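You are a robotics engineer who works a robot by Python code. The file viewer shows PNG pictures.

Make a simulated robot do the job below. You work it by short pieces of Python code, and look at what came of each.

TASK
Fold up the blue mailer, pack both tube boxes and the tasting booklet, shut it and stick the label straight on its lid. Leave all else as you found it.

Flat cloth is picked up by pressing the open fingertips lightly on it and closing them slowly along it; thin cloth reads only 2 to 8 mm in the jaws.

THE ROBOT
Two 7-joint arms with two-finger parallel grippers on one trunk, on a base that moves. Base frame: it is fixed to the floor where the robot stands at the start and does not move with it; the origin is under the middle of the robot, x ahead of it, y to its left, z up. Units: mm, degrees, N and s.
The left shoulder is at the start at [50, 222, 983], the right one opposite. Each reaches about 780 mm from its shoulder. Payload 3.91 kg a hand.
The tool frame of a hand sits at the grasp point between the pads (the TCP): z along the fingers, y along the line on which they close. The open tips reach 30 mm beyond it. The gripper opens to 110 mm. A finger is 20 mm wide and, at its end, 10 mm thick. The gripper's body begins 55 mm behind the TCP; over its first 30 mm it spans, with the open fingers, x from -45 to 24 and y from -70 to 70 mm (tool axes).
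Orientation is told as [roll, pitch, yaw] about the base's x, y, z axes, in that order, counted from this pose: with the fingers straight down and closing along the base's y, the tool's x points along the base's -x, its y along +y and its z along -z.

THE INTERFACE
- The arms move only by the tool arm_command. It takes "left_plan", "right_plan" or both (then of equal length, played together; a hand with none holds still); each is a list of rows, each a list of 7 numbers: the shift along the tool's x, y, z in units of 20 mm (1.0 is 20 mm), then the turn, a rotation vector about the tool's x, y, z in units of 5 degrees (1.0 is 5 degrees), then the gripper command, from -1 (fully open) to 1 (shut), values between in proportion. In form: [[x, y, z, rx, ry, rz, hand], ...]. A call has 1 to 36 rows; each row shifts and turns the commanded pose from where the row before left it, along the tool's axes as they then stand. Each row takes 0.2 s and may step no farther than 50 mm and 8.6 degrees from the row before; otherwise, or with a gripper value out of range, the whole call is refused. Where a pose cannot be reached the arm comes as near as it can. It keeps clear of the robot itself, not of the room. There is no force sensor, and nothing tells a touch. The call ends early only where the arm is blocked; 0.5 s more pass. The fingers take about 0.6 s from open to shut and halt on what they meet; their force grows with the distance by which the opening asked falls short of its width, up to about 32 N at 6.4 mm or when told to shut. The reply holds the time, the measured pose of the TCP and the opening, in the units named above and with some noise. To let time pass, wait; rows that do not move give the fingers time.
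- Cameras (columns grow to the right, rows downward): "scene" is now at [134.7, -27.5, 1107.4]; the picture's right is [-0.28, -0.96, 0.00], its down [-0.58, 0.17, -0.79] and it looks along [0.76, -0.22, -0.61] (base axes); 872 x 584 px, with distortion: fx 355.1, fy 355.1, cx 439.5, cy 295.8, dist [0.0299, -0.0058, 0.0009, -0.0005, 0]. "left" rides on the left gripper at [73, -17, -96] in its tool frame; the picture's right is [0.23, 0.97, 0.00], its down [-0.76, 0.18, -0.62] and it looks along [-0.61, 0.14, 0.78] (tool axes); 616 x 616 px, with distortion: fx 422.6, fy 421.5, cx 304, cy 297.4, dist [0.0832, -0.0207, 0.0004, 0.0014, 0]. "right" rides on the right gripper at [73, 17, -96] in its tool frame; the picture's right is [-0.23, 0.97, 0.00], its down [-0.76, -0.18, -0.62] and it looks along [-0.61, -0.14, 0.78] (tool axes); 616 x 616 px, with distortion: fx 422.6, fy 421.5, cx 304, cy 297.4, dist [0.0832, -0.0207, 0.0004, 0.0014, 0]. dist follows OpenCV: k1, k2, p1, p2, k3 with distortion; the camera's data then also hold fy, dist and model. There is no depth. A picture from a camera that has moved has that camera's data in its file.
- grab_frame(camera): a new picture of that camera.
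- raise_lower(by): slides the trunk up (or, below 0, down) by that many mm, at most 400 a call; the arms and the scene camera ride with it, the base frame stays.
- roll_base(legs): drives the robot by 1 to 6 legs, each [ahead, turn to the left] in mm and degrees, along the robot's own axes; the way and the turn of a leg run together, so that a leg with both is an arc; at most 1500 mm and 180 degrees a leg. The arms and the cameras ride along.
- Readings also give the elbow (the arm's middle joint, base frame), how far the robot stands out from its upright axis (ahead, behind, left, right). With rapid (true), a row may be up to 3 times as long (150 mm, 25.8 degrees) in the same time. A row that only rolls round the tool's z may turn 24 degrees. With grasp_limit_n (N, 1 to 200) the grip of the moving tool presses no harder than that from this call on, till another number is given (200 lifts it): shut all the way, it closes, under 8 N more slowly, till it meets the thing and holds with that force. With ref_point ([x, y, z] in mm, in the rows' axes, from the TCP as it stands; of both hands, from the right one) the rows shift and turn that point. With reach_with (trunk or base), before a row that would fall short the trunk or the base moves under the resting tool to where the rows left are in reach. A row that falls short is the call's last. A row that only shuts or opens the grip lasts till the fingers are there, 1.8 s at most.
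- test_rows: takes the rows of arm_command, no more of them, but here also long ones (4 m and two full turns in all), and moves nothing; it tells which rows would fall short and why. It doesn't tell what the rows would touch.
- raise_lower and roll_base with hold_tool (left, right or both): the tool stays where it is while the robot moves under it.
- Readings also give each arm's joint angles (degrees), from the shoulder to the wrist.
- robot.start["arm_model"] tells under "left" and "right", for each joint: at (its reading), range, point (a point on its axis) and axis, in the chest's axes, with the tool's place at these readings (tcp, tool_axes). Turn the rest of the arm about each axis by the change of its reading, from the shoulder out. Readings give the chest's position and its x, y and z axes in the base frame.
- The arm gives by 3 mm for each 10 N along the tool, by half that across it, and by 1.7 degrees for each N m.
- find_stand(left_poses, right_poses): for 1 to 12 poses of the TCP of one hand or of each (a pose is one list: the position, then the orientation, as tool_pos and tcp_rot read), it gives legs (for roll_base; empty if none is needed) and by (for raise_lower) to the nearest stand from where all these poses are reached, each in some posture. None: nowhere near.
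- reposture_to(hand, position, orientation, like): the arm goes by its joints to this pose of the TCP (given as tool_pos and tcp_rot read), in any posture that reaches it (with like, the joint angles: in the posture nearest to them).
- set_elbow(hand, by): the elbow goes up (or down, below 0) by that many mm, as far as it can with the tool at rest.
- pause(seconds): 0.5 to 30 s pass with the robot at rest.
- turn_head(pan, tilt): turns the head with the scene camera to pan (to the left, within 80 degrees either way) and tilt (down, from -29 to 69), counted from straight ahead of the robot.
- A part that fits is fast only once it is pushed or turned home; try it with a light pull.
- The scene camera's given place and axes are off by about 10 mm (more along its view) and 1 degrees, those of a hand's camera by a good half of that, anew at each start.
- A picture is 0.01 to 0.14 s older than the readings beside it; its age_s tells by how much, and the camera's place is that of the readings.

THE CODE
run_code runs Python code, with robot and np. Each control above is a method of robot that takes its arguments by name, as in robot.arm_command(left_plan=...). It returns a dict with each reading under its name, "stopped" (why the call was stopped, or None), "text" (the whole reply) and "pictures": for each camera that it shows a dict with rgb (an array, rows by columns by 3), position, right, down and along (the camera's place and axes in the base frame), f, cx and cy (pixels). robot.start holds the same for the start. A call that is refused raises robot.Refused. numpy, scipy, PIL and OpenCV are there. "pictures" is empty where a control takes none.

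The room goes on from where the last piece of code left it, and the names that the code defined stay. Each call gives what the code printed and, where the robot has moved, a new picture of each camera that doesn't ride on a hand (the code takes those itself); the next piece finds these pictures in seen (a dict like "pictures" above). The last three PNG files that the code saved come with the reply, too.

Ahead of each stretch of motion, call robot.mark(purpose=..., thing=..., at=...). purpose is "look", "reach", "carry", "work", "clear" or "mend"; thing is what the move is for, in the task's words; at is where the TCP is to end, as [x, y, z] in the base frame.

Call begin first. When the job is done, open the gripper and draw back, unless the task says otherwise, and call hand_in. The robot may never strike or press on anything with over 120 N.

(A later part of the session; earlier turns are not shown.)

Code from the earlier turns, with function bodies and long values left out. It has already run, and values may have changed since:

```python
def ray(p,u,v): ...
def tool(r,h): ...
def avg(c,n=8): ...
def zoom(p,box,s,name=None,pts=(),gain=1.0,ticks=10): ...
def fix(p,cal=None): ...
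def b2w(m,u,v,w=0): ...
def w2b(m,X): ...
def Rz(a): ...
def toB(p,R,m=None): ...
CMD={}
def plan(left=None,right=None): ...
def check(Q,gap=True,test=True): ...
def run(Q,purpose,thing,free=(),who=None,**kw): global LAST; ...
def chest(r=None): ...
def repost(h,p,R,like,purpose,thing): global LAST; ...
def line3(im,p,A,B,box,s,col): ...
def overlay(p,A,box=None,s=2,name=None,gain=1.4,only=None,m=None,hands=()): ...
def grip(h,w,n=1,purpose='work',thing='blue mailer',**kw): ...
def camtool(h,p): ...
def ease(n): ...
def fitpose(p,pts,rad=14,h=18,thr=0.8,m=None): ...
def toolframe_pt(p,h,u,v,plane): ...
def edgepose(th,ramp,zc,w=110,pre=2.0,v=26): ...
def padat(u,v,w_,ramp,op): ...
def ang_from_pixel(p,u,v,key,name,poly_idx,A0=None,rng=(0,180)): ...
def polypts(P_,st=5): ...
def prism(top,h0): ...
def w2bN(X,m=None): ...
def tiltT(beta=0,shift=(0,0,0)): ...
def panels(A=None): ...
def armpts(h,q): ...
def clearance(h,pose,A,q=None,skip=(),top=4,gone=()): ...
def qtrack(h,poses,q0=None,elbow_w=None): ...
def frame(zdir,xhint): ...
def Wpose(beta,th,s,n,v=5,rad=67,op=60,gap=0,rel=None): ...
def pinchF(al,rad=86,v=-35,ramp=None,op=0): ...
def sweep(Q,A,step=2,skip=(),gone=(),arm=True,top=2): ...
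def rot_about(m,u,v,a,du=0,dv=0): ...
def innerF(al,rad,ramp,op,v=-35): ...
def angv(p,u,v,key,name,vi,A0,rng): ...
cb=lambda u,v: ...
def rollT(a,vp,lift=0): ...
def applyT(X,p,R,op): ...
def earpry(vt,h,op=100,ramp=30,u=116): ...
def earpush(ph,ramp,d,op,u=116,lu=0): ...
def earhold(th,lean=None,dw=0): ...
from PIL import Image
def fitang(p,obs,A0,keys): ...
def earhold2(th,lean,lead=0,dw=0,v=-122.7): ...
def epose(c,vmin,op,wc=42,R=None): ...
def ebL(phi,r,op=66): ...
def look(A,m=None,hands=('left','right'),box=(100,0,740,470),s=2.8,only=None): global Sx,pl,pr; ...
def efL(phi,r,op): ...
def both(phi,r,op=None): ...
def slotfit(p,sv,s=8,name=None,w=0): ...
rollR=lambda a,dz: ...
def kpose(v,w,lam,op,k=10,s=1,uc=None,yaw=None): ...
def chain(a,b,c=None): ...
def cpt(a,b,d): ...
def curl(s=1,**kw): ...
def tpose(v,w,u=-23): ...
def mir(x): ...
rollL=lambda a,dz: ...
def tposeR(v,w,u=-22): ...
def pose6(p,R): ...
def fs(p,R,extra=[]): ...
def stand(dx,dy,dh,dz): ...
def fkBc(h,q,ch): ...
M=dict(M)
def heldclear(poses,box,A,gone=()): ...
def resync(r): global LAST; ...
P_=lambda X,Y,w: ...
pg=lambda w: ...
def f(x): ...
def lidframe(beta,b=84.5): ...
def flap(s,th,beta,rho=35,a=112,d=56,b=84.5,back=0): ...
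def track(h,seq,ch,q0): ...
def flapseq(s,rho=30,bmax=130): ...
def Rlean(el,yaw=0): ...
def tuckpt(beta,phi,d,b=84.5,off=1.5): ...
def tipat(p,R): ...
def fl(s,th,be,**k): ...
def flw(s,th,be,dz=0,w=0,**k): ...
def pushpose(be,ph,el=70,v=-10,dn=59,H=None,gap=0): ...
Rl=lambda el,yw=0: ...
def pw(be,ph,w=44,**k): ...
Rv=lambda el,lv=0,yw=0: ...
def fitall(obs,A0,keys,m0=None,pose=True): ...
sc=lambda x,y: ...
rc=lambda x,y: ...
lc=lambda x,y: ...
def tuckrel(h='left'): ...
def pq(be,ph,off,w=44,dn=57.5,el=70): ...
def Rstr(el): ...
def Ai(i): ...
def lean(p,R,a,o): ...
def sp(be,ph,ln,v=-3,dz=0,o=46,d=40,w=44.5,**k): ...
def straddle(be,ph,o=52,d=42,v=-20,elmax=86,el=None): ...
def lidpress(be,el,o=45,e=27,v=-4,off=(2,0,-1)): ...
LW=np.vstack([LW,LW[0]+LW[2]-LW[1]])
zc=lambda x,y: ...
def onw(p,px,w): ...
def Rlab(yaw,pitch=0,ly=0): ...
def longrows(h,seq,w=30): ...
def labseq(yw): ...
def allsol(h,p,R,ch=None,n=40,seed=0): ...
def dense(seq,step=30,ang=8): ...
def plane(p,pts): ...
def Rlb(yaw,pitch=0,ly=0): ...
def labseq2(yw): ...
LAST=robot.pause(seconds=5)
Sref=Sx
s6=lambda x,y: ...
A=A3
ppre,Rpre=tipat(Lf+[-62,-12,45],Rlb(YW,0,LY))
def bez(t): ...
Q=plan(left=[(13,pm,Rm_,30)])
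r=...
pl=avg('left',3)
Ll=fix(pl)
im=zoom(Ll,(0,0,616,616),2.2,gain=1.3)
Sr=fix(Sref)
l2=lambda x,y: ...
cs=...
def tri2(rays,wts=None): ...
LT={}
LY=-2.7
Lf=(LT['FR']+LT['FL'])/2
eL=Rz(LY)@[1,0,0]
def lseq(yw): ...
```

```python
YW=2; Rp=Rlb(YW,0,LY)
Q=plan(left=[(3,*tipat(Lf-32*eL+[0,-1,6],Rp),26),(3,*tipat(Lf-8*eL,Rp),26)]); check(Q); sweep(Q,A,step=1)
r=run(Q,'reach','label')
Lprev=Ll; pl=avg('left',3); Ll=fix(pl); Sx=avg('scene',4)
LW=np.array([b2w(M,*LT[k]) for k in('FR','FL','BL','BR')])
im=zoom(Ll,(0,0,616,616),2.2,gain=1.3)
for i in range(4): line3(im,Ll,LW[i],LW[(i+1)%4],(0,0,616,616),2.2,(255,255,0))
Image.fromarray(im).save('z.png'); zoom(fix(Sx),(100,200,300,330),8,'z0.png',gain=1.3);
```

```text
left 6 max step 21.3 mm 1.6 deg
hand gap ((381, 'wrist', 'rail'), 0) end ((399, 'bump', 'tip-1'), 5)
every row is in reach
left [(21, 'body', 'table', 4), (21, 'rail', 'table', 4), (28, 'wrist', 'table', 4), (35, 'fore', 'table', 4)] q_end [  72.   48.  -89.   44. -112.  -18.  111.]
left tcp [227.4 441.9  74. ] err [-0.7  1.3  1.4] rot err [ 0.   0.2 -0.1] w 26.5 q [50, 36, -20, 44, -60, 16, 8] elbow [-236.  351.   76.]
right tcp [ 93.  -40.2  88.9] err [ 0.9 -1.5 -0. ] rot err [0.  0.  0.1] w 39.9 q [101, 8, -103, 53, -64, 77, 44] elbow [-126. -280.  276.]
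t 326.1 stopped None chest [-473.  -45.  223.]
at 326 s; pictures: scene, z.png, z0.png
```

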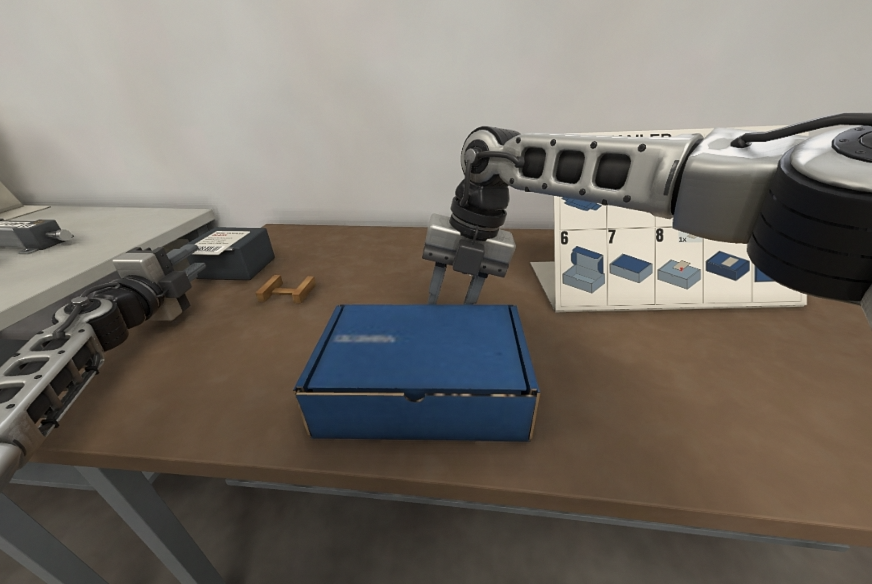

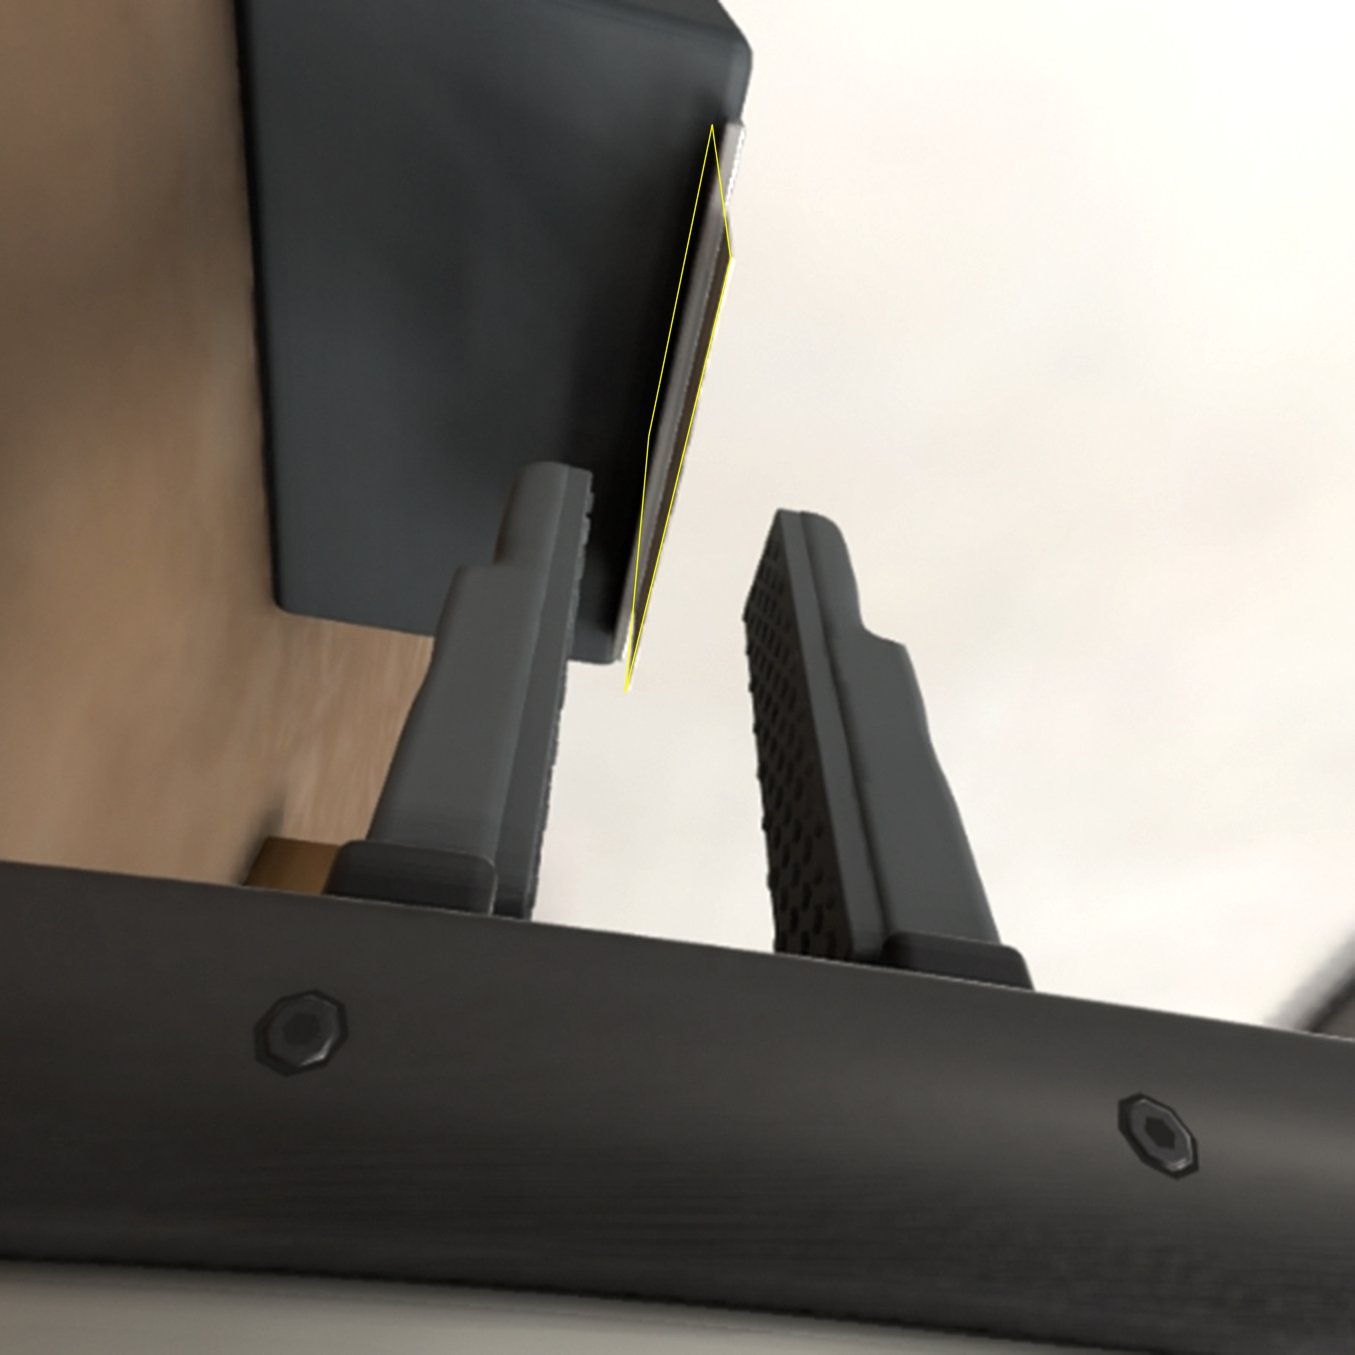

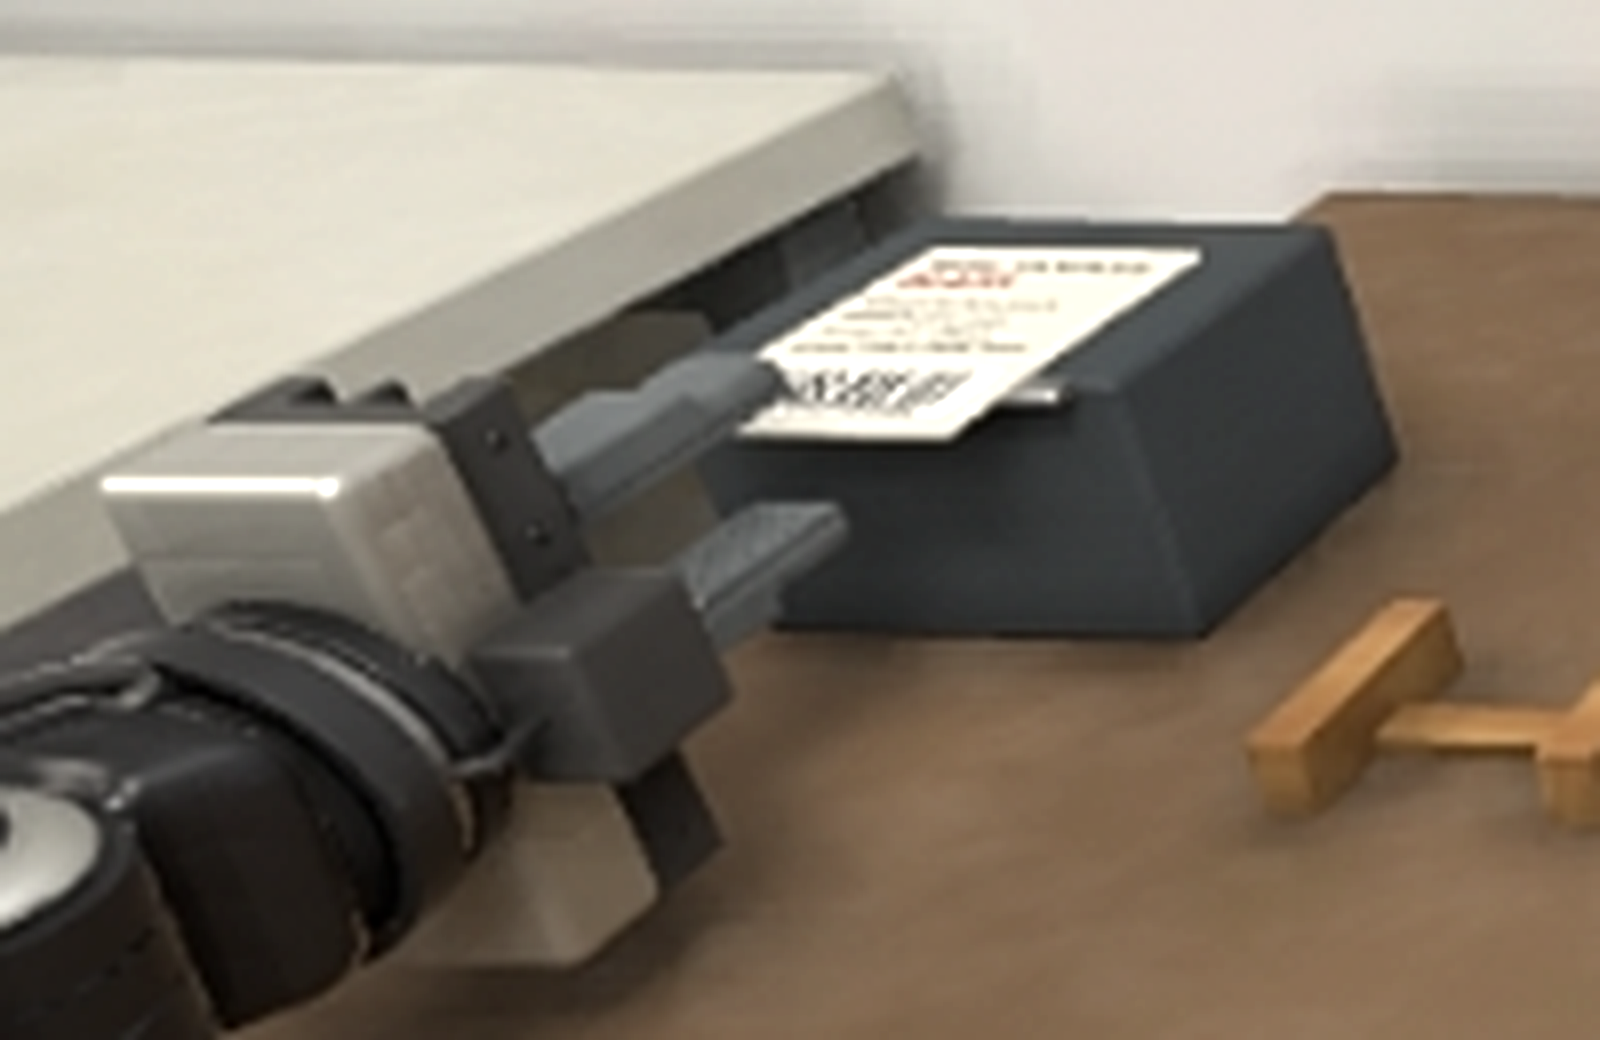

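```python
Q=plan(left=[(3,*tipat(Lf+17.5*eL+[0.5,-1.3,-1.0],Rp),26)]); check(Q)
r=run(Q,'reach','label')
pl=avg('left',3); Ll=fix(pl); Sx=avg('scene',4)
im=zoom(Ll,(150,50,450,400),4,gain=1.3)
for i in range(4): line3(im,Ll,LW[i],LW[(i+1)%4],(150,50,450,400),4,(255,255,0))
Image.fromarray(im).save('z.png'); zoom(fix(Sx),(100,200,300,330),8,'z0.png',gain=1.3);
```

```text
left 3 max step 12.6 mm 0.0 deg
hand gap ((397, 'wrist', 'tip-1'), 2) end ((397, 'wrist', 'tip-1'), 2)
every row is in reach
left tcp [253.4 437.6  71.9] err [-0.7 -0.5  0.3] rot err [ 0.   0.2 -0.1] w 26.5 q [59, 29, -13, 27, -58, 23, -7] elbow [-199.  328.  105.]
right tcp [ 92.9 -40.3  88.9] err [ 0.8 -1.5 -0. ] rot err [0.  0.  0.1] w 39.9 q [101, 8, -103, 53, -64, 77, 44] elbow [-126. -280.  276.]
t 327.3 stopped None chest [-473.  -45.  223.]
at 327 s; pictures: scene, z.png, z0.png
```

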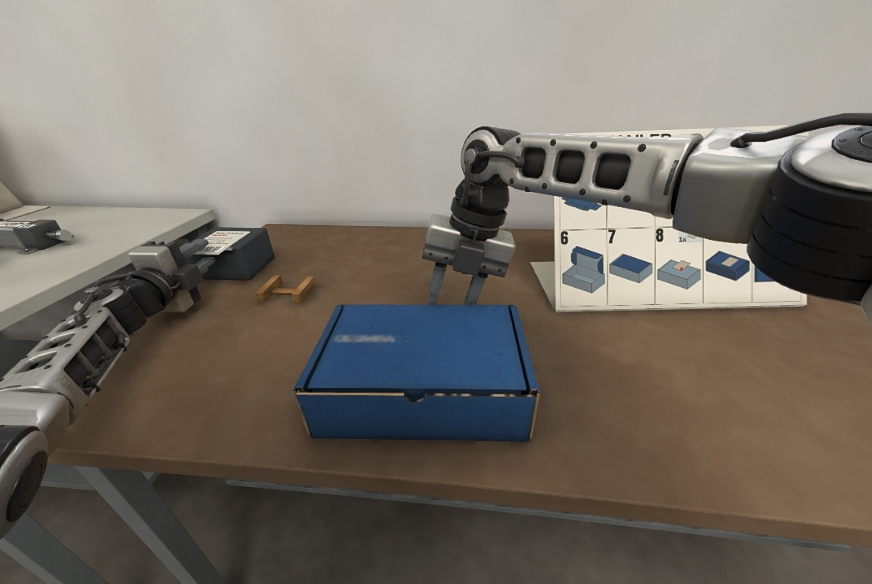

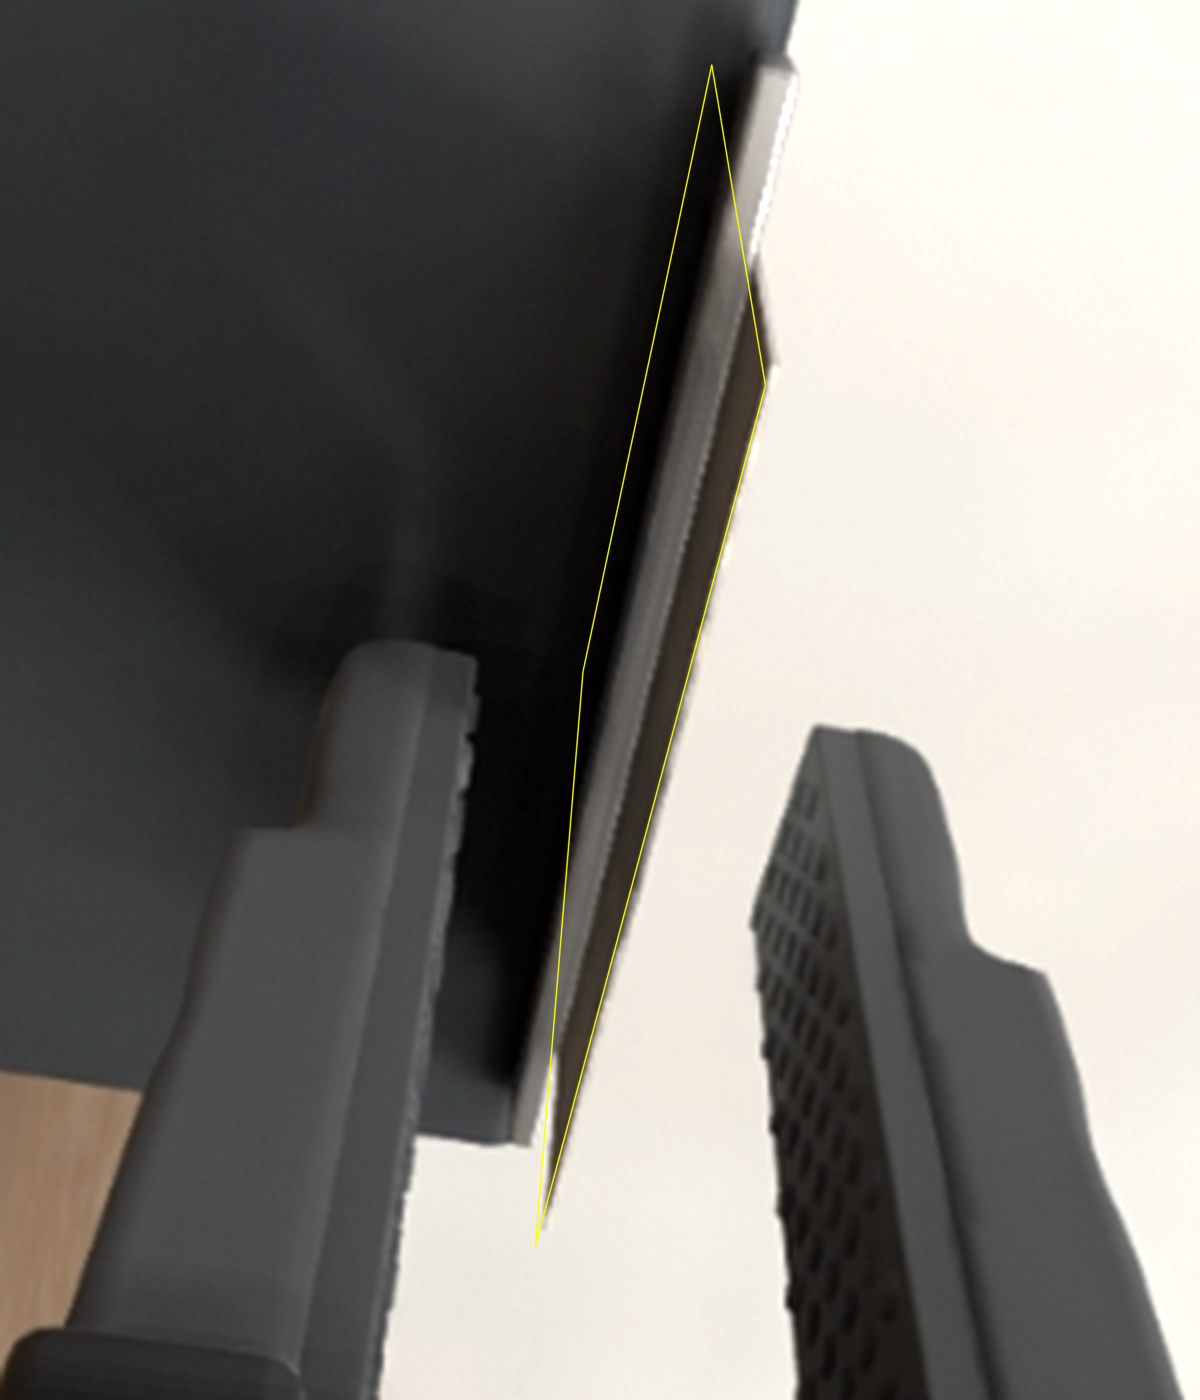

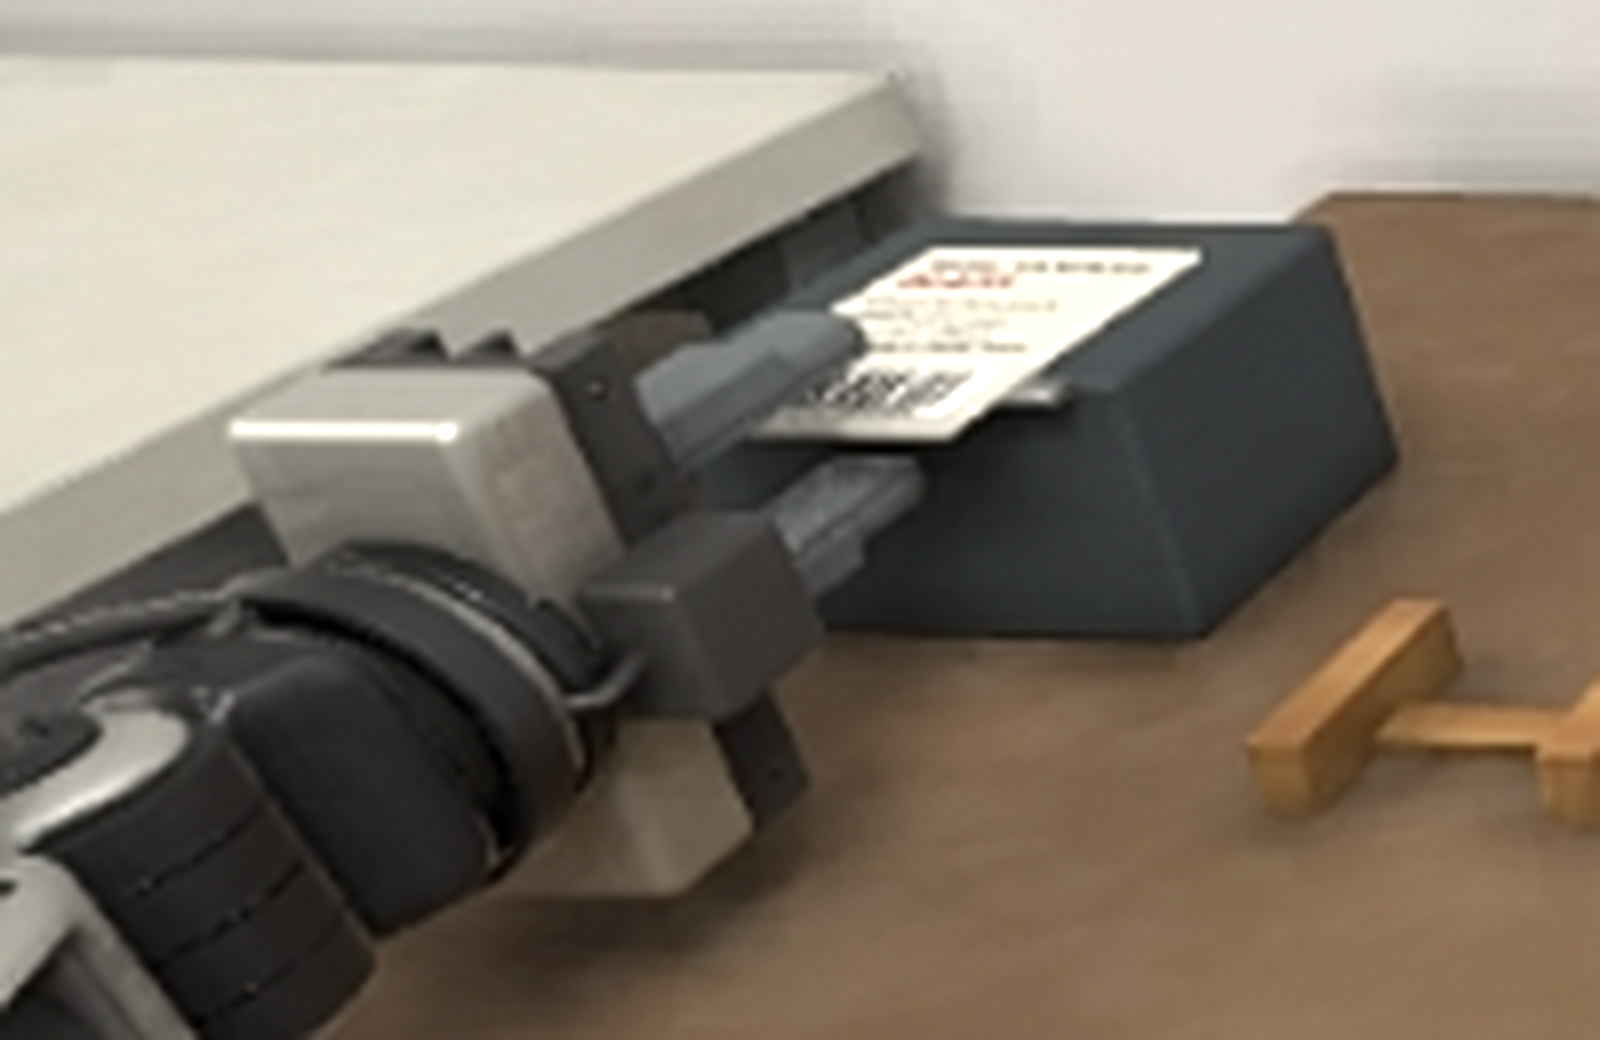

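```python
l4=lambda x,y:(150+x/4-.5,50+y/4-.5)
for k,b in(('FL',l4(775,362)),('FR',l4(540,1232))):
    x,res=tri2([ray(Sr,*cs[k][0]),ray(Lprev,*cs[k][1]),ray(Ll,*b)],[1,6,20]); LT[k]=w2b(M,x); print(k,LT[k].round(1),res)
Lf=(LT['FR']+LT['FL'])/2; pc,Rc=toB(*tool(LAST,'left')); tipc=pc+Rc@[0,0,30]; print('tip-Lf',(Rz(-LY)@(tipc-Lf)).round(1))
d=Lf+17*eL-tipc; d[1]=0; print(d)
if np.abs(d).max()<4:
    pcm,Rcm=toB(*CMD['left'][:2])
    r=run(plan(left=[(2,pcm+d,Rcm,12)]),'reach','label')
    r=grip('left',0,1,'reach','label')
    pl=avg('left',3); Ll=fix(pl); Sx=avg('scene',4)
    zoom(Ll,(150,50,450,400),4,'z.png',gain=1.3); zoom(fix(Sx),(100,200,300,330),8,'z0.png',gain=1.3);
```

```text
FL [269.1 478.8  72.9] [2.8, 0.8, 0.3]
FR [265.9 401.7  72.7] [2.8, 0.6, 0.3]
tip-Lf [16.  -2.3 -1. ]
[1.11874192 0.         0.98988014]
left tcp [255.  437.6  73.2] err [-0.2 -0.5  0.6] rot err [ 0.   0.2 -0.1] w 12.3 q [60, 29, -13, 26, -58, 23, -7] elbow [-195.  326.  106.]
right tcp [ 93.  -40.2  88.8] err [ 0.9 -1.5 -0.1] rot err [0.  0.  0.1] w 39.9 q [101, 8, -103, 53, -64, 77, 44] elbow [-126. -280.  276.]
t 328.6 stopped None chest [-473.  -45.  223.]
left tcp [255.1 437.6  73.3] err [-0.1 -0.5  0.7] rot err [ 0.   0.1 -0.1] w 0.4 q [60, 29, -13, 26, -58, 23, -8] elbow [-194.  323.  106.]
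right tcp [ 92.9 -40.3  88.9] err [ 0.8 -1.5 -0. ] rot err [0.  0.  0.1] w 39.9 q [101, 8, -103, 53, -64, 77, 44] elbow [-126. -280.  276.]
t 329.4 stopped None chest [-473.  -45.  223.]
at 329 s; pictures: scene, z.png, z0.png
```

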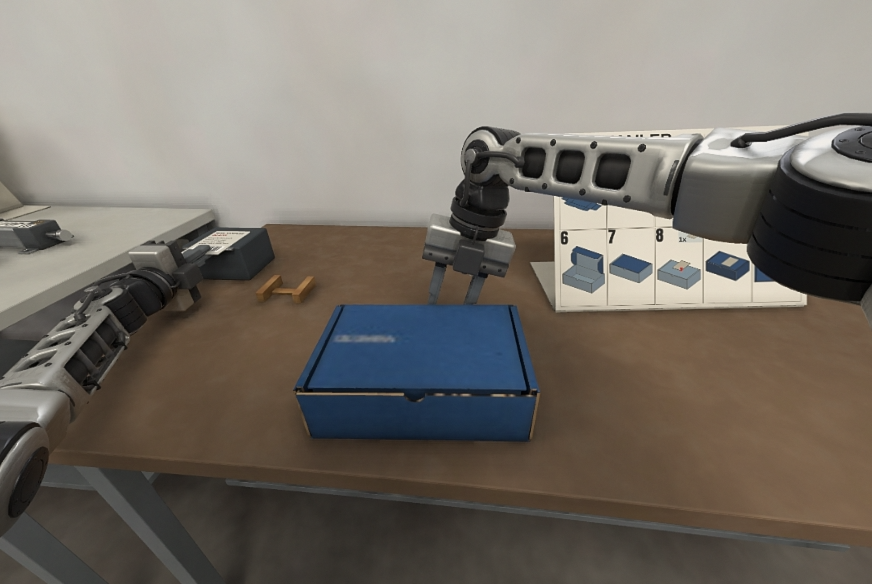

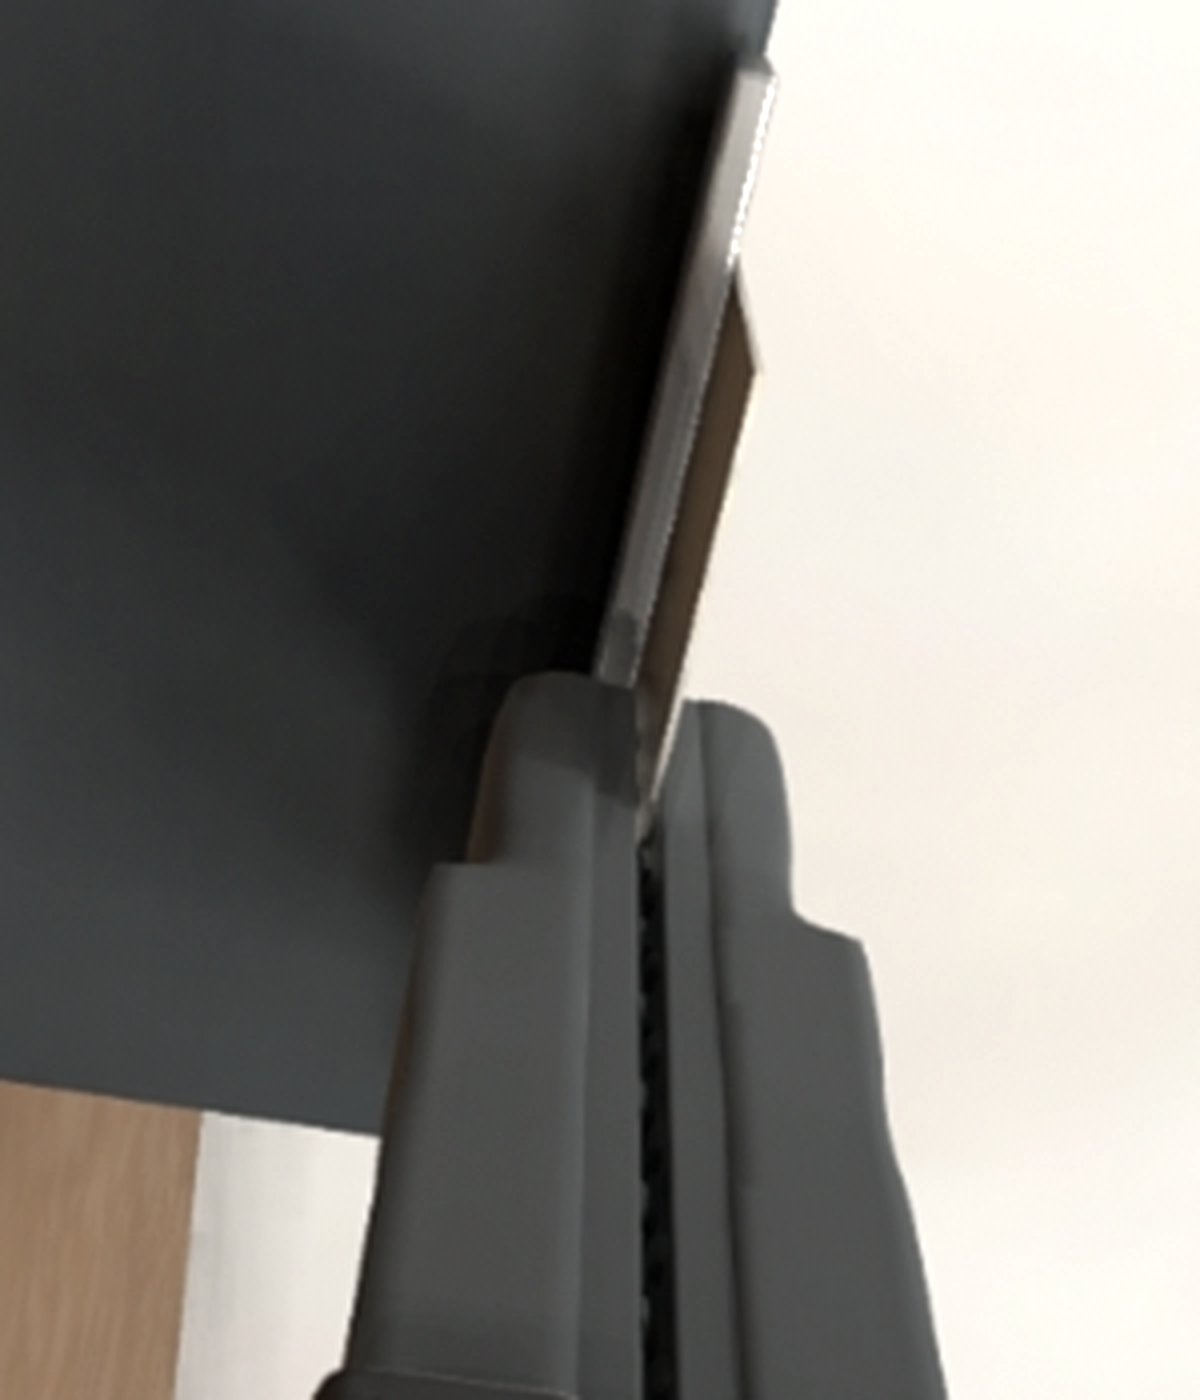

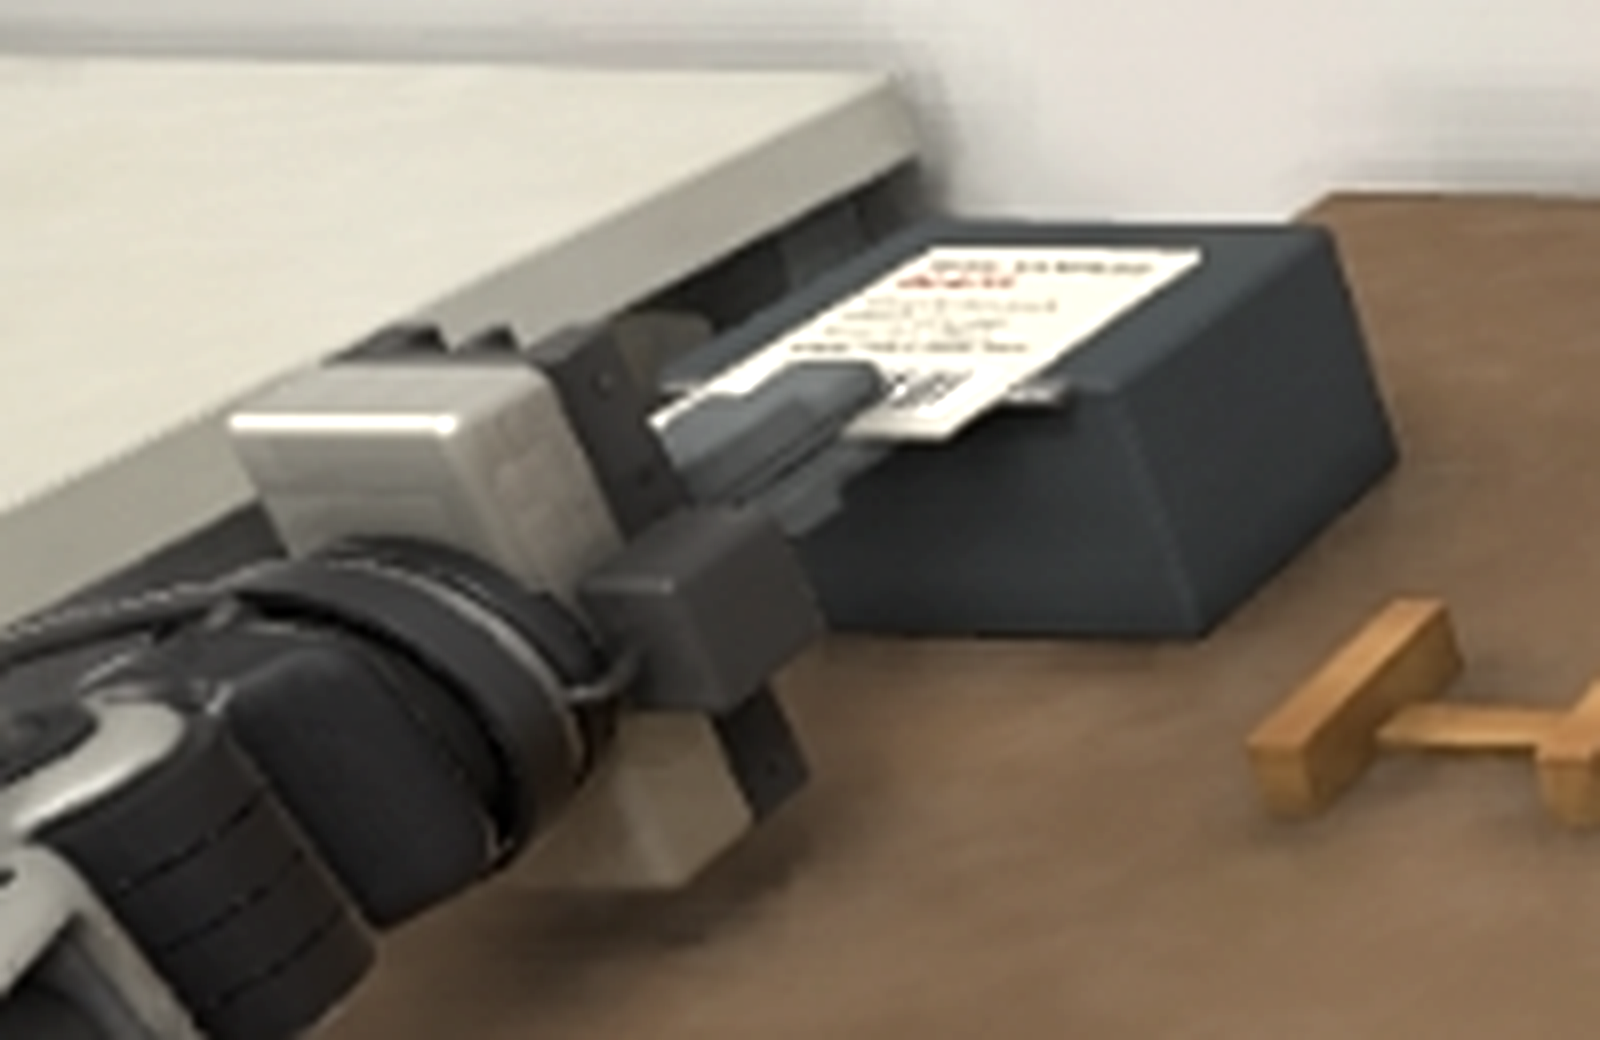

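```python
pc,Rc=toB(*tool(LAST,'left'))
LEN=115
LT['BL']=LT['FL']+LEN*eL; LT['BR']=LT['FR']+LEN*eL
LTOOL=np.array([Rc.T@(LT[k]-pc) for k in('FR','FL','BL','BR')]); print(LTOOL.round(1))
pcm,Rcm=toB(*CMD['left'][:2])
Q=plan(left=[(2,pcm-5*eL+[0,0,3],Rcm,0),(4,pcm-32*eL+[0,0,20],Rcm,0)]); check(Q)
r=run(Q,'work','label')
def labw(r=None):
    t,R=tool(r or LAST,'left'); return LTOOL@R.T+t
def labshow(p,box,s,name,gain=1.3,W=None):
    q=fix(p); im=zoom(q,box,s,gain=gain); W=labw() if W is None else W
    for i in range(4): line3(im,q,W[i],W[(i+1)%4],box,s,(255,0,255))
    if name: Image.fromarray(im).save(name)
    return im
pl=avg('left',3); Sx=avg('scene',4)
labshow(pl,(150,0,450,400),3.5,'z.png'); labshow(Sx,(100,200,300,330),8,'z0.png');
```

```text
[[-35.8  -0.6  11.3]
 [ 41.4  -0.4  13.5]
 [ 37.5  -0.2 128.4]
 [-39.7  -0.4 126.2]]
left 6 max step 10.7 mm 0.0 deg
hand gap ((397, 'wrist', 'rail'), 3) end ((398, 'wrist', 'rail'), 5)
every row is in reach
left tcp [222.6 439.9  93.3] err [-0.7  0.3  0.7] rot err [ 0.1  0.2 -0.1] w 0.4 q [50, 41, -26, 50, -62, 13, 18] elbow [-247.  373.   87.]
right tcp [ 93.  -40.2  88.8] err [ 0.9 -1.5 -0.1] rot err [0.  0.  0.1] w 39.9 q [101, 8, -103, 53, -64, 77, 44] elbow [-126. -280.  276.]
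t 330.9 stopped None chest [-473.  -45.  223.]
at 331 s; pictures: scene, z.png, z0.png
```

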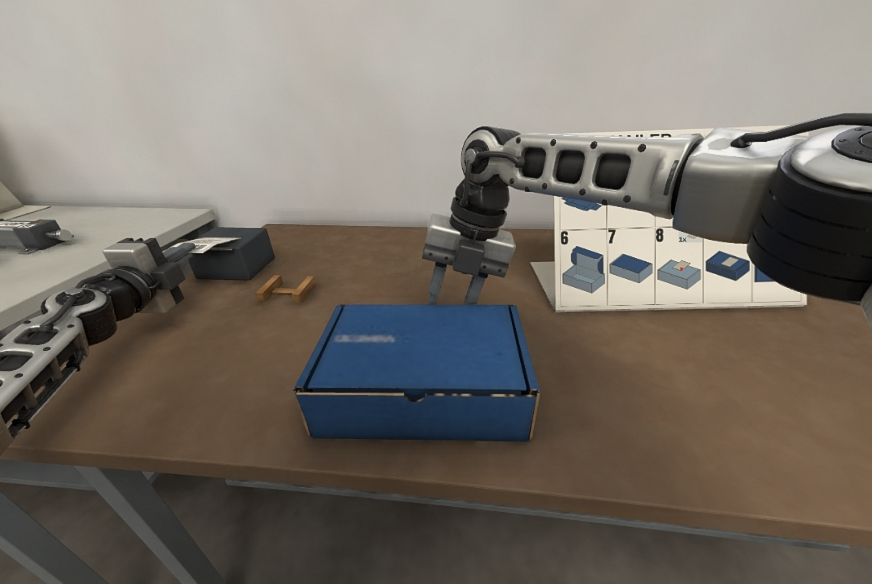

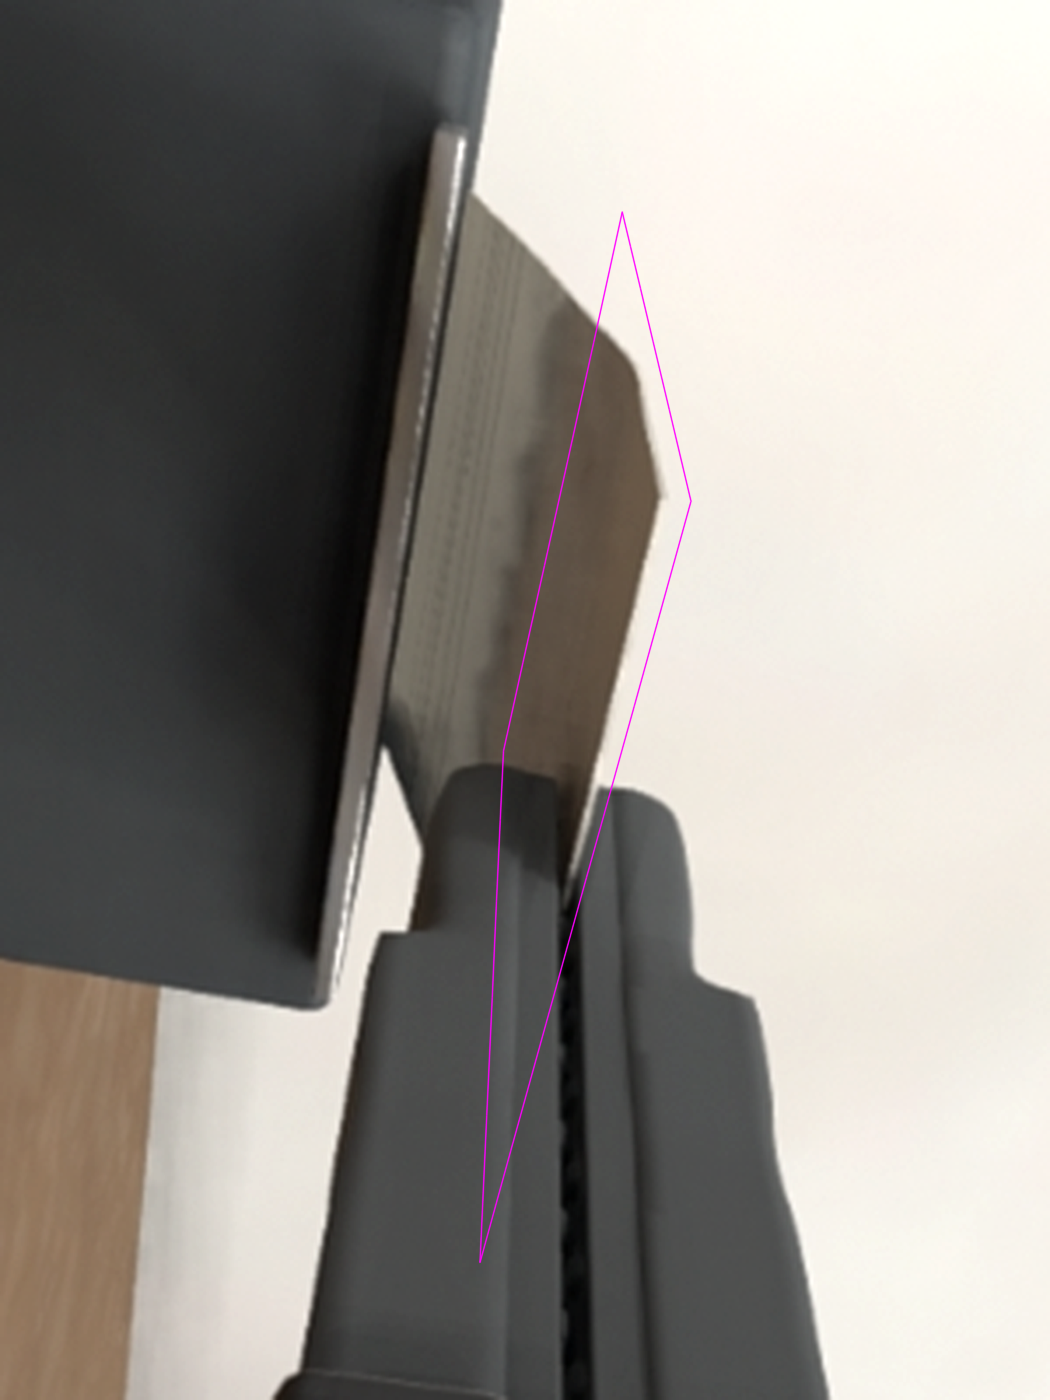

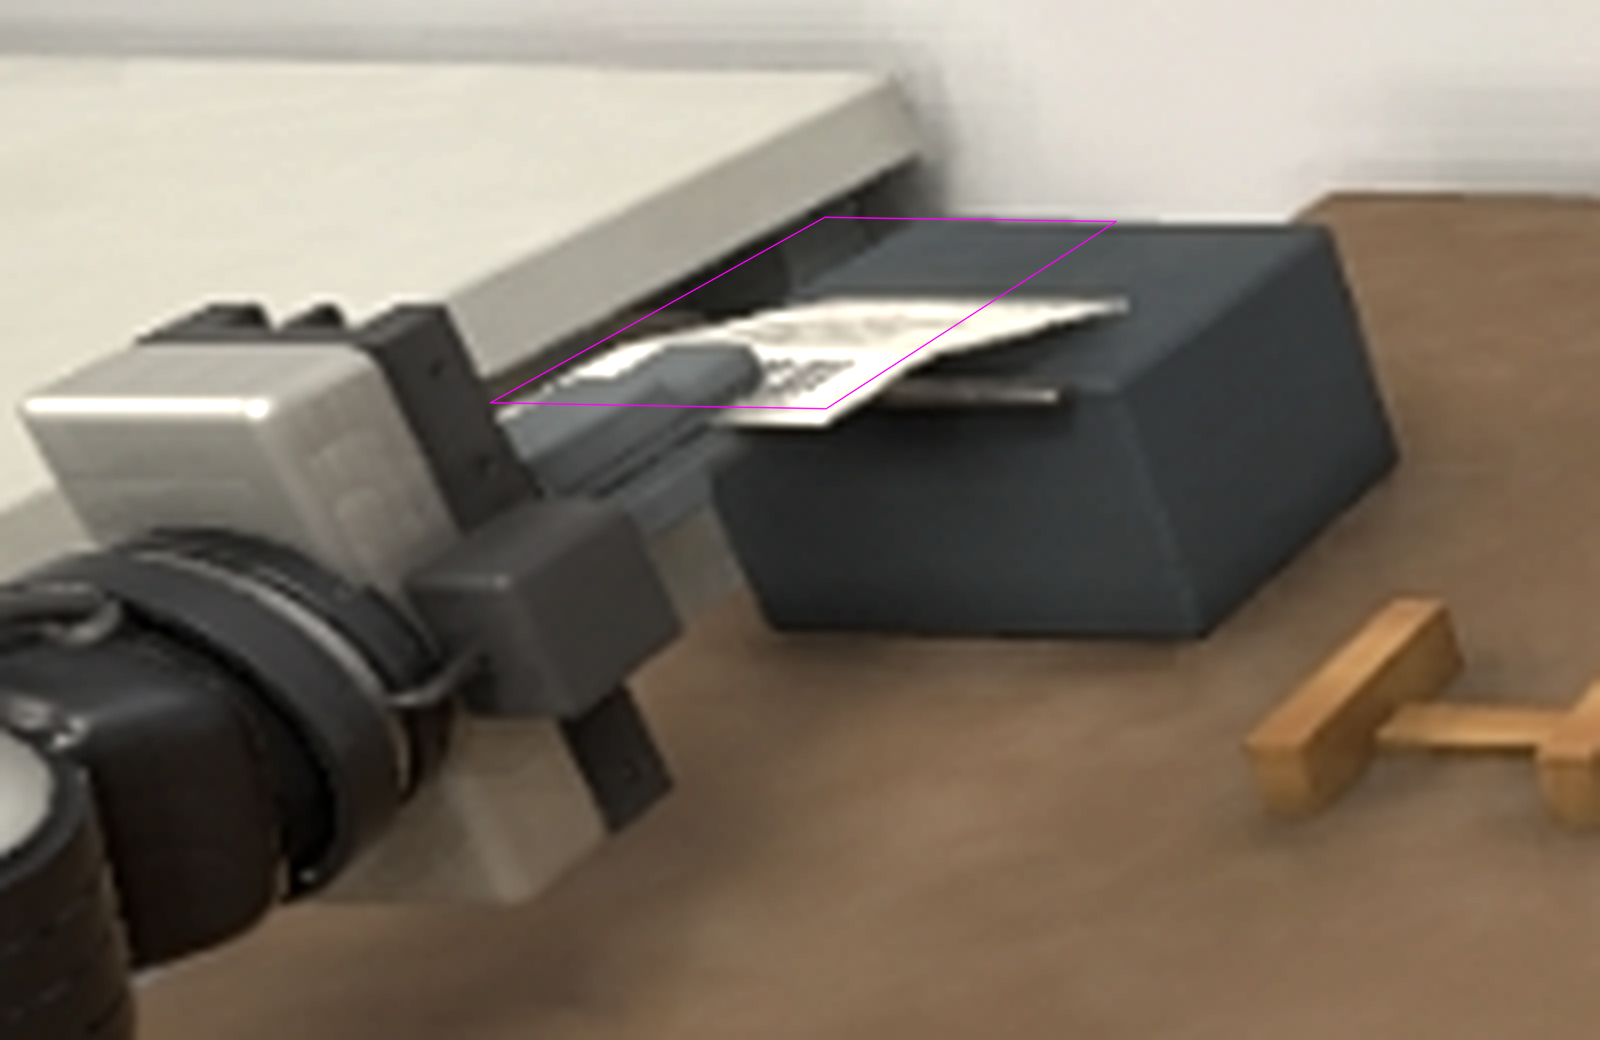

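```python
Q=plan(left=[(3,*tipat((228,436,130),Rcm),0),(4,*tipat((185,390,175),Rlb(YW)),0)]); check(Q)
r=run(Q,'carry','label')
pl=avg('left',3); Sx=avg('scene',4)
labshow(pl,(0,0,616,616),2.2,'z.png'); labshow(Sx,(60,160,300,330),7,'z0.png');
```

```text
left 7 max step 26.1 mm 0.7 deg
hand gap ((341, 'bump', 'rail'), 6) end ((341, 'bump', 'rail'), 6)
every row is in reach
left tcp [154.4 390.3 175.3] err [-0.6  1.4  0.3] rot err [-0.1  0.2 -0.3] w 0.4 q [89, 69, -97, 88, -22, -21, 23] elbow [-311.  453.  217.]
right tcp [ 92.9 -40.3  88.8] err [ 0.8 -1.5 -0.1] rot err [0.  0.  0.1] w 39.9 q [101, 8, -103, 53, -64, 77, 44] elbow [-126. -280.  276.]
t 332.7 stopped None chest [-473.  -45.  223.]
at 333 s; pictures: scene, z.png, z0.png
```

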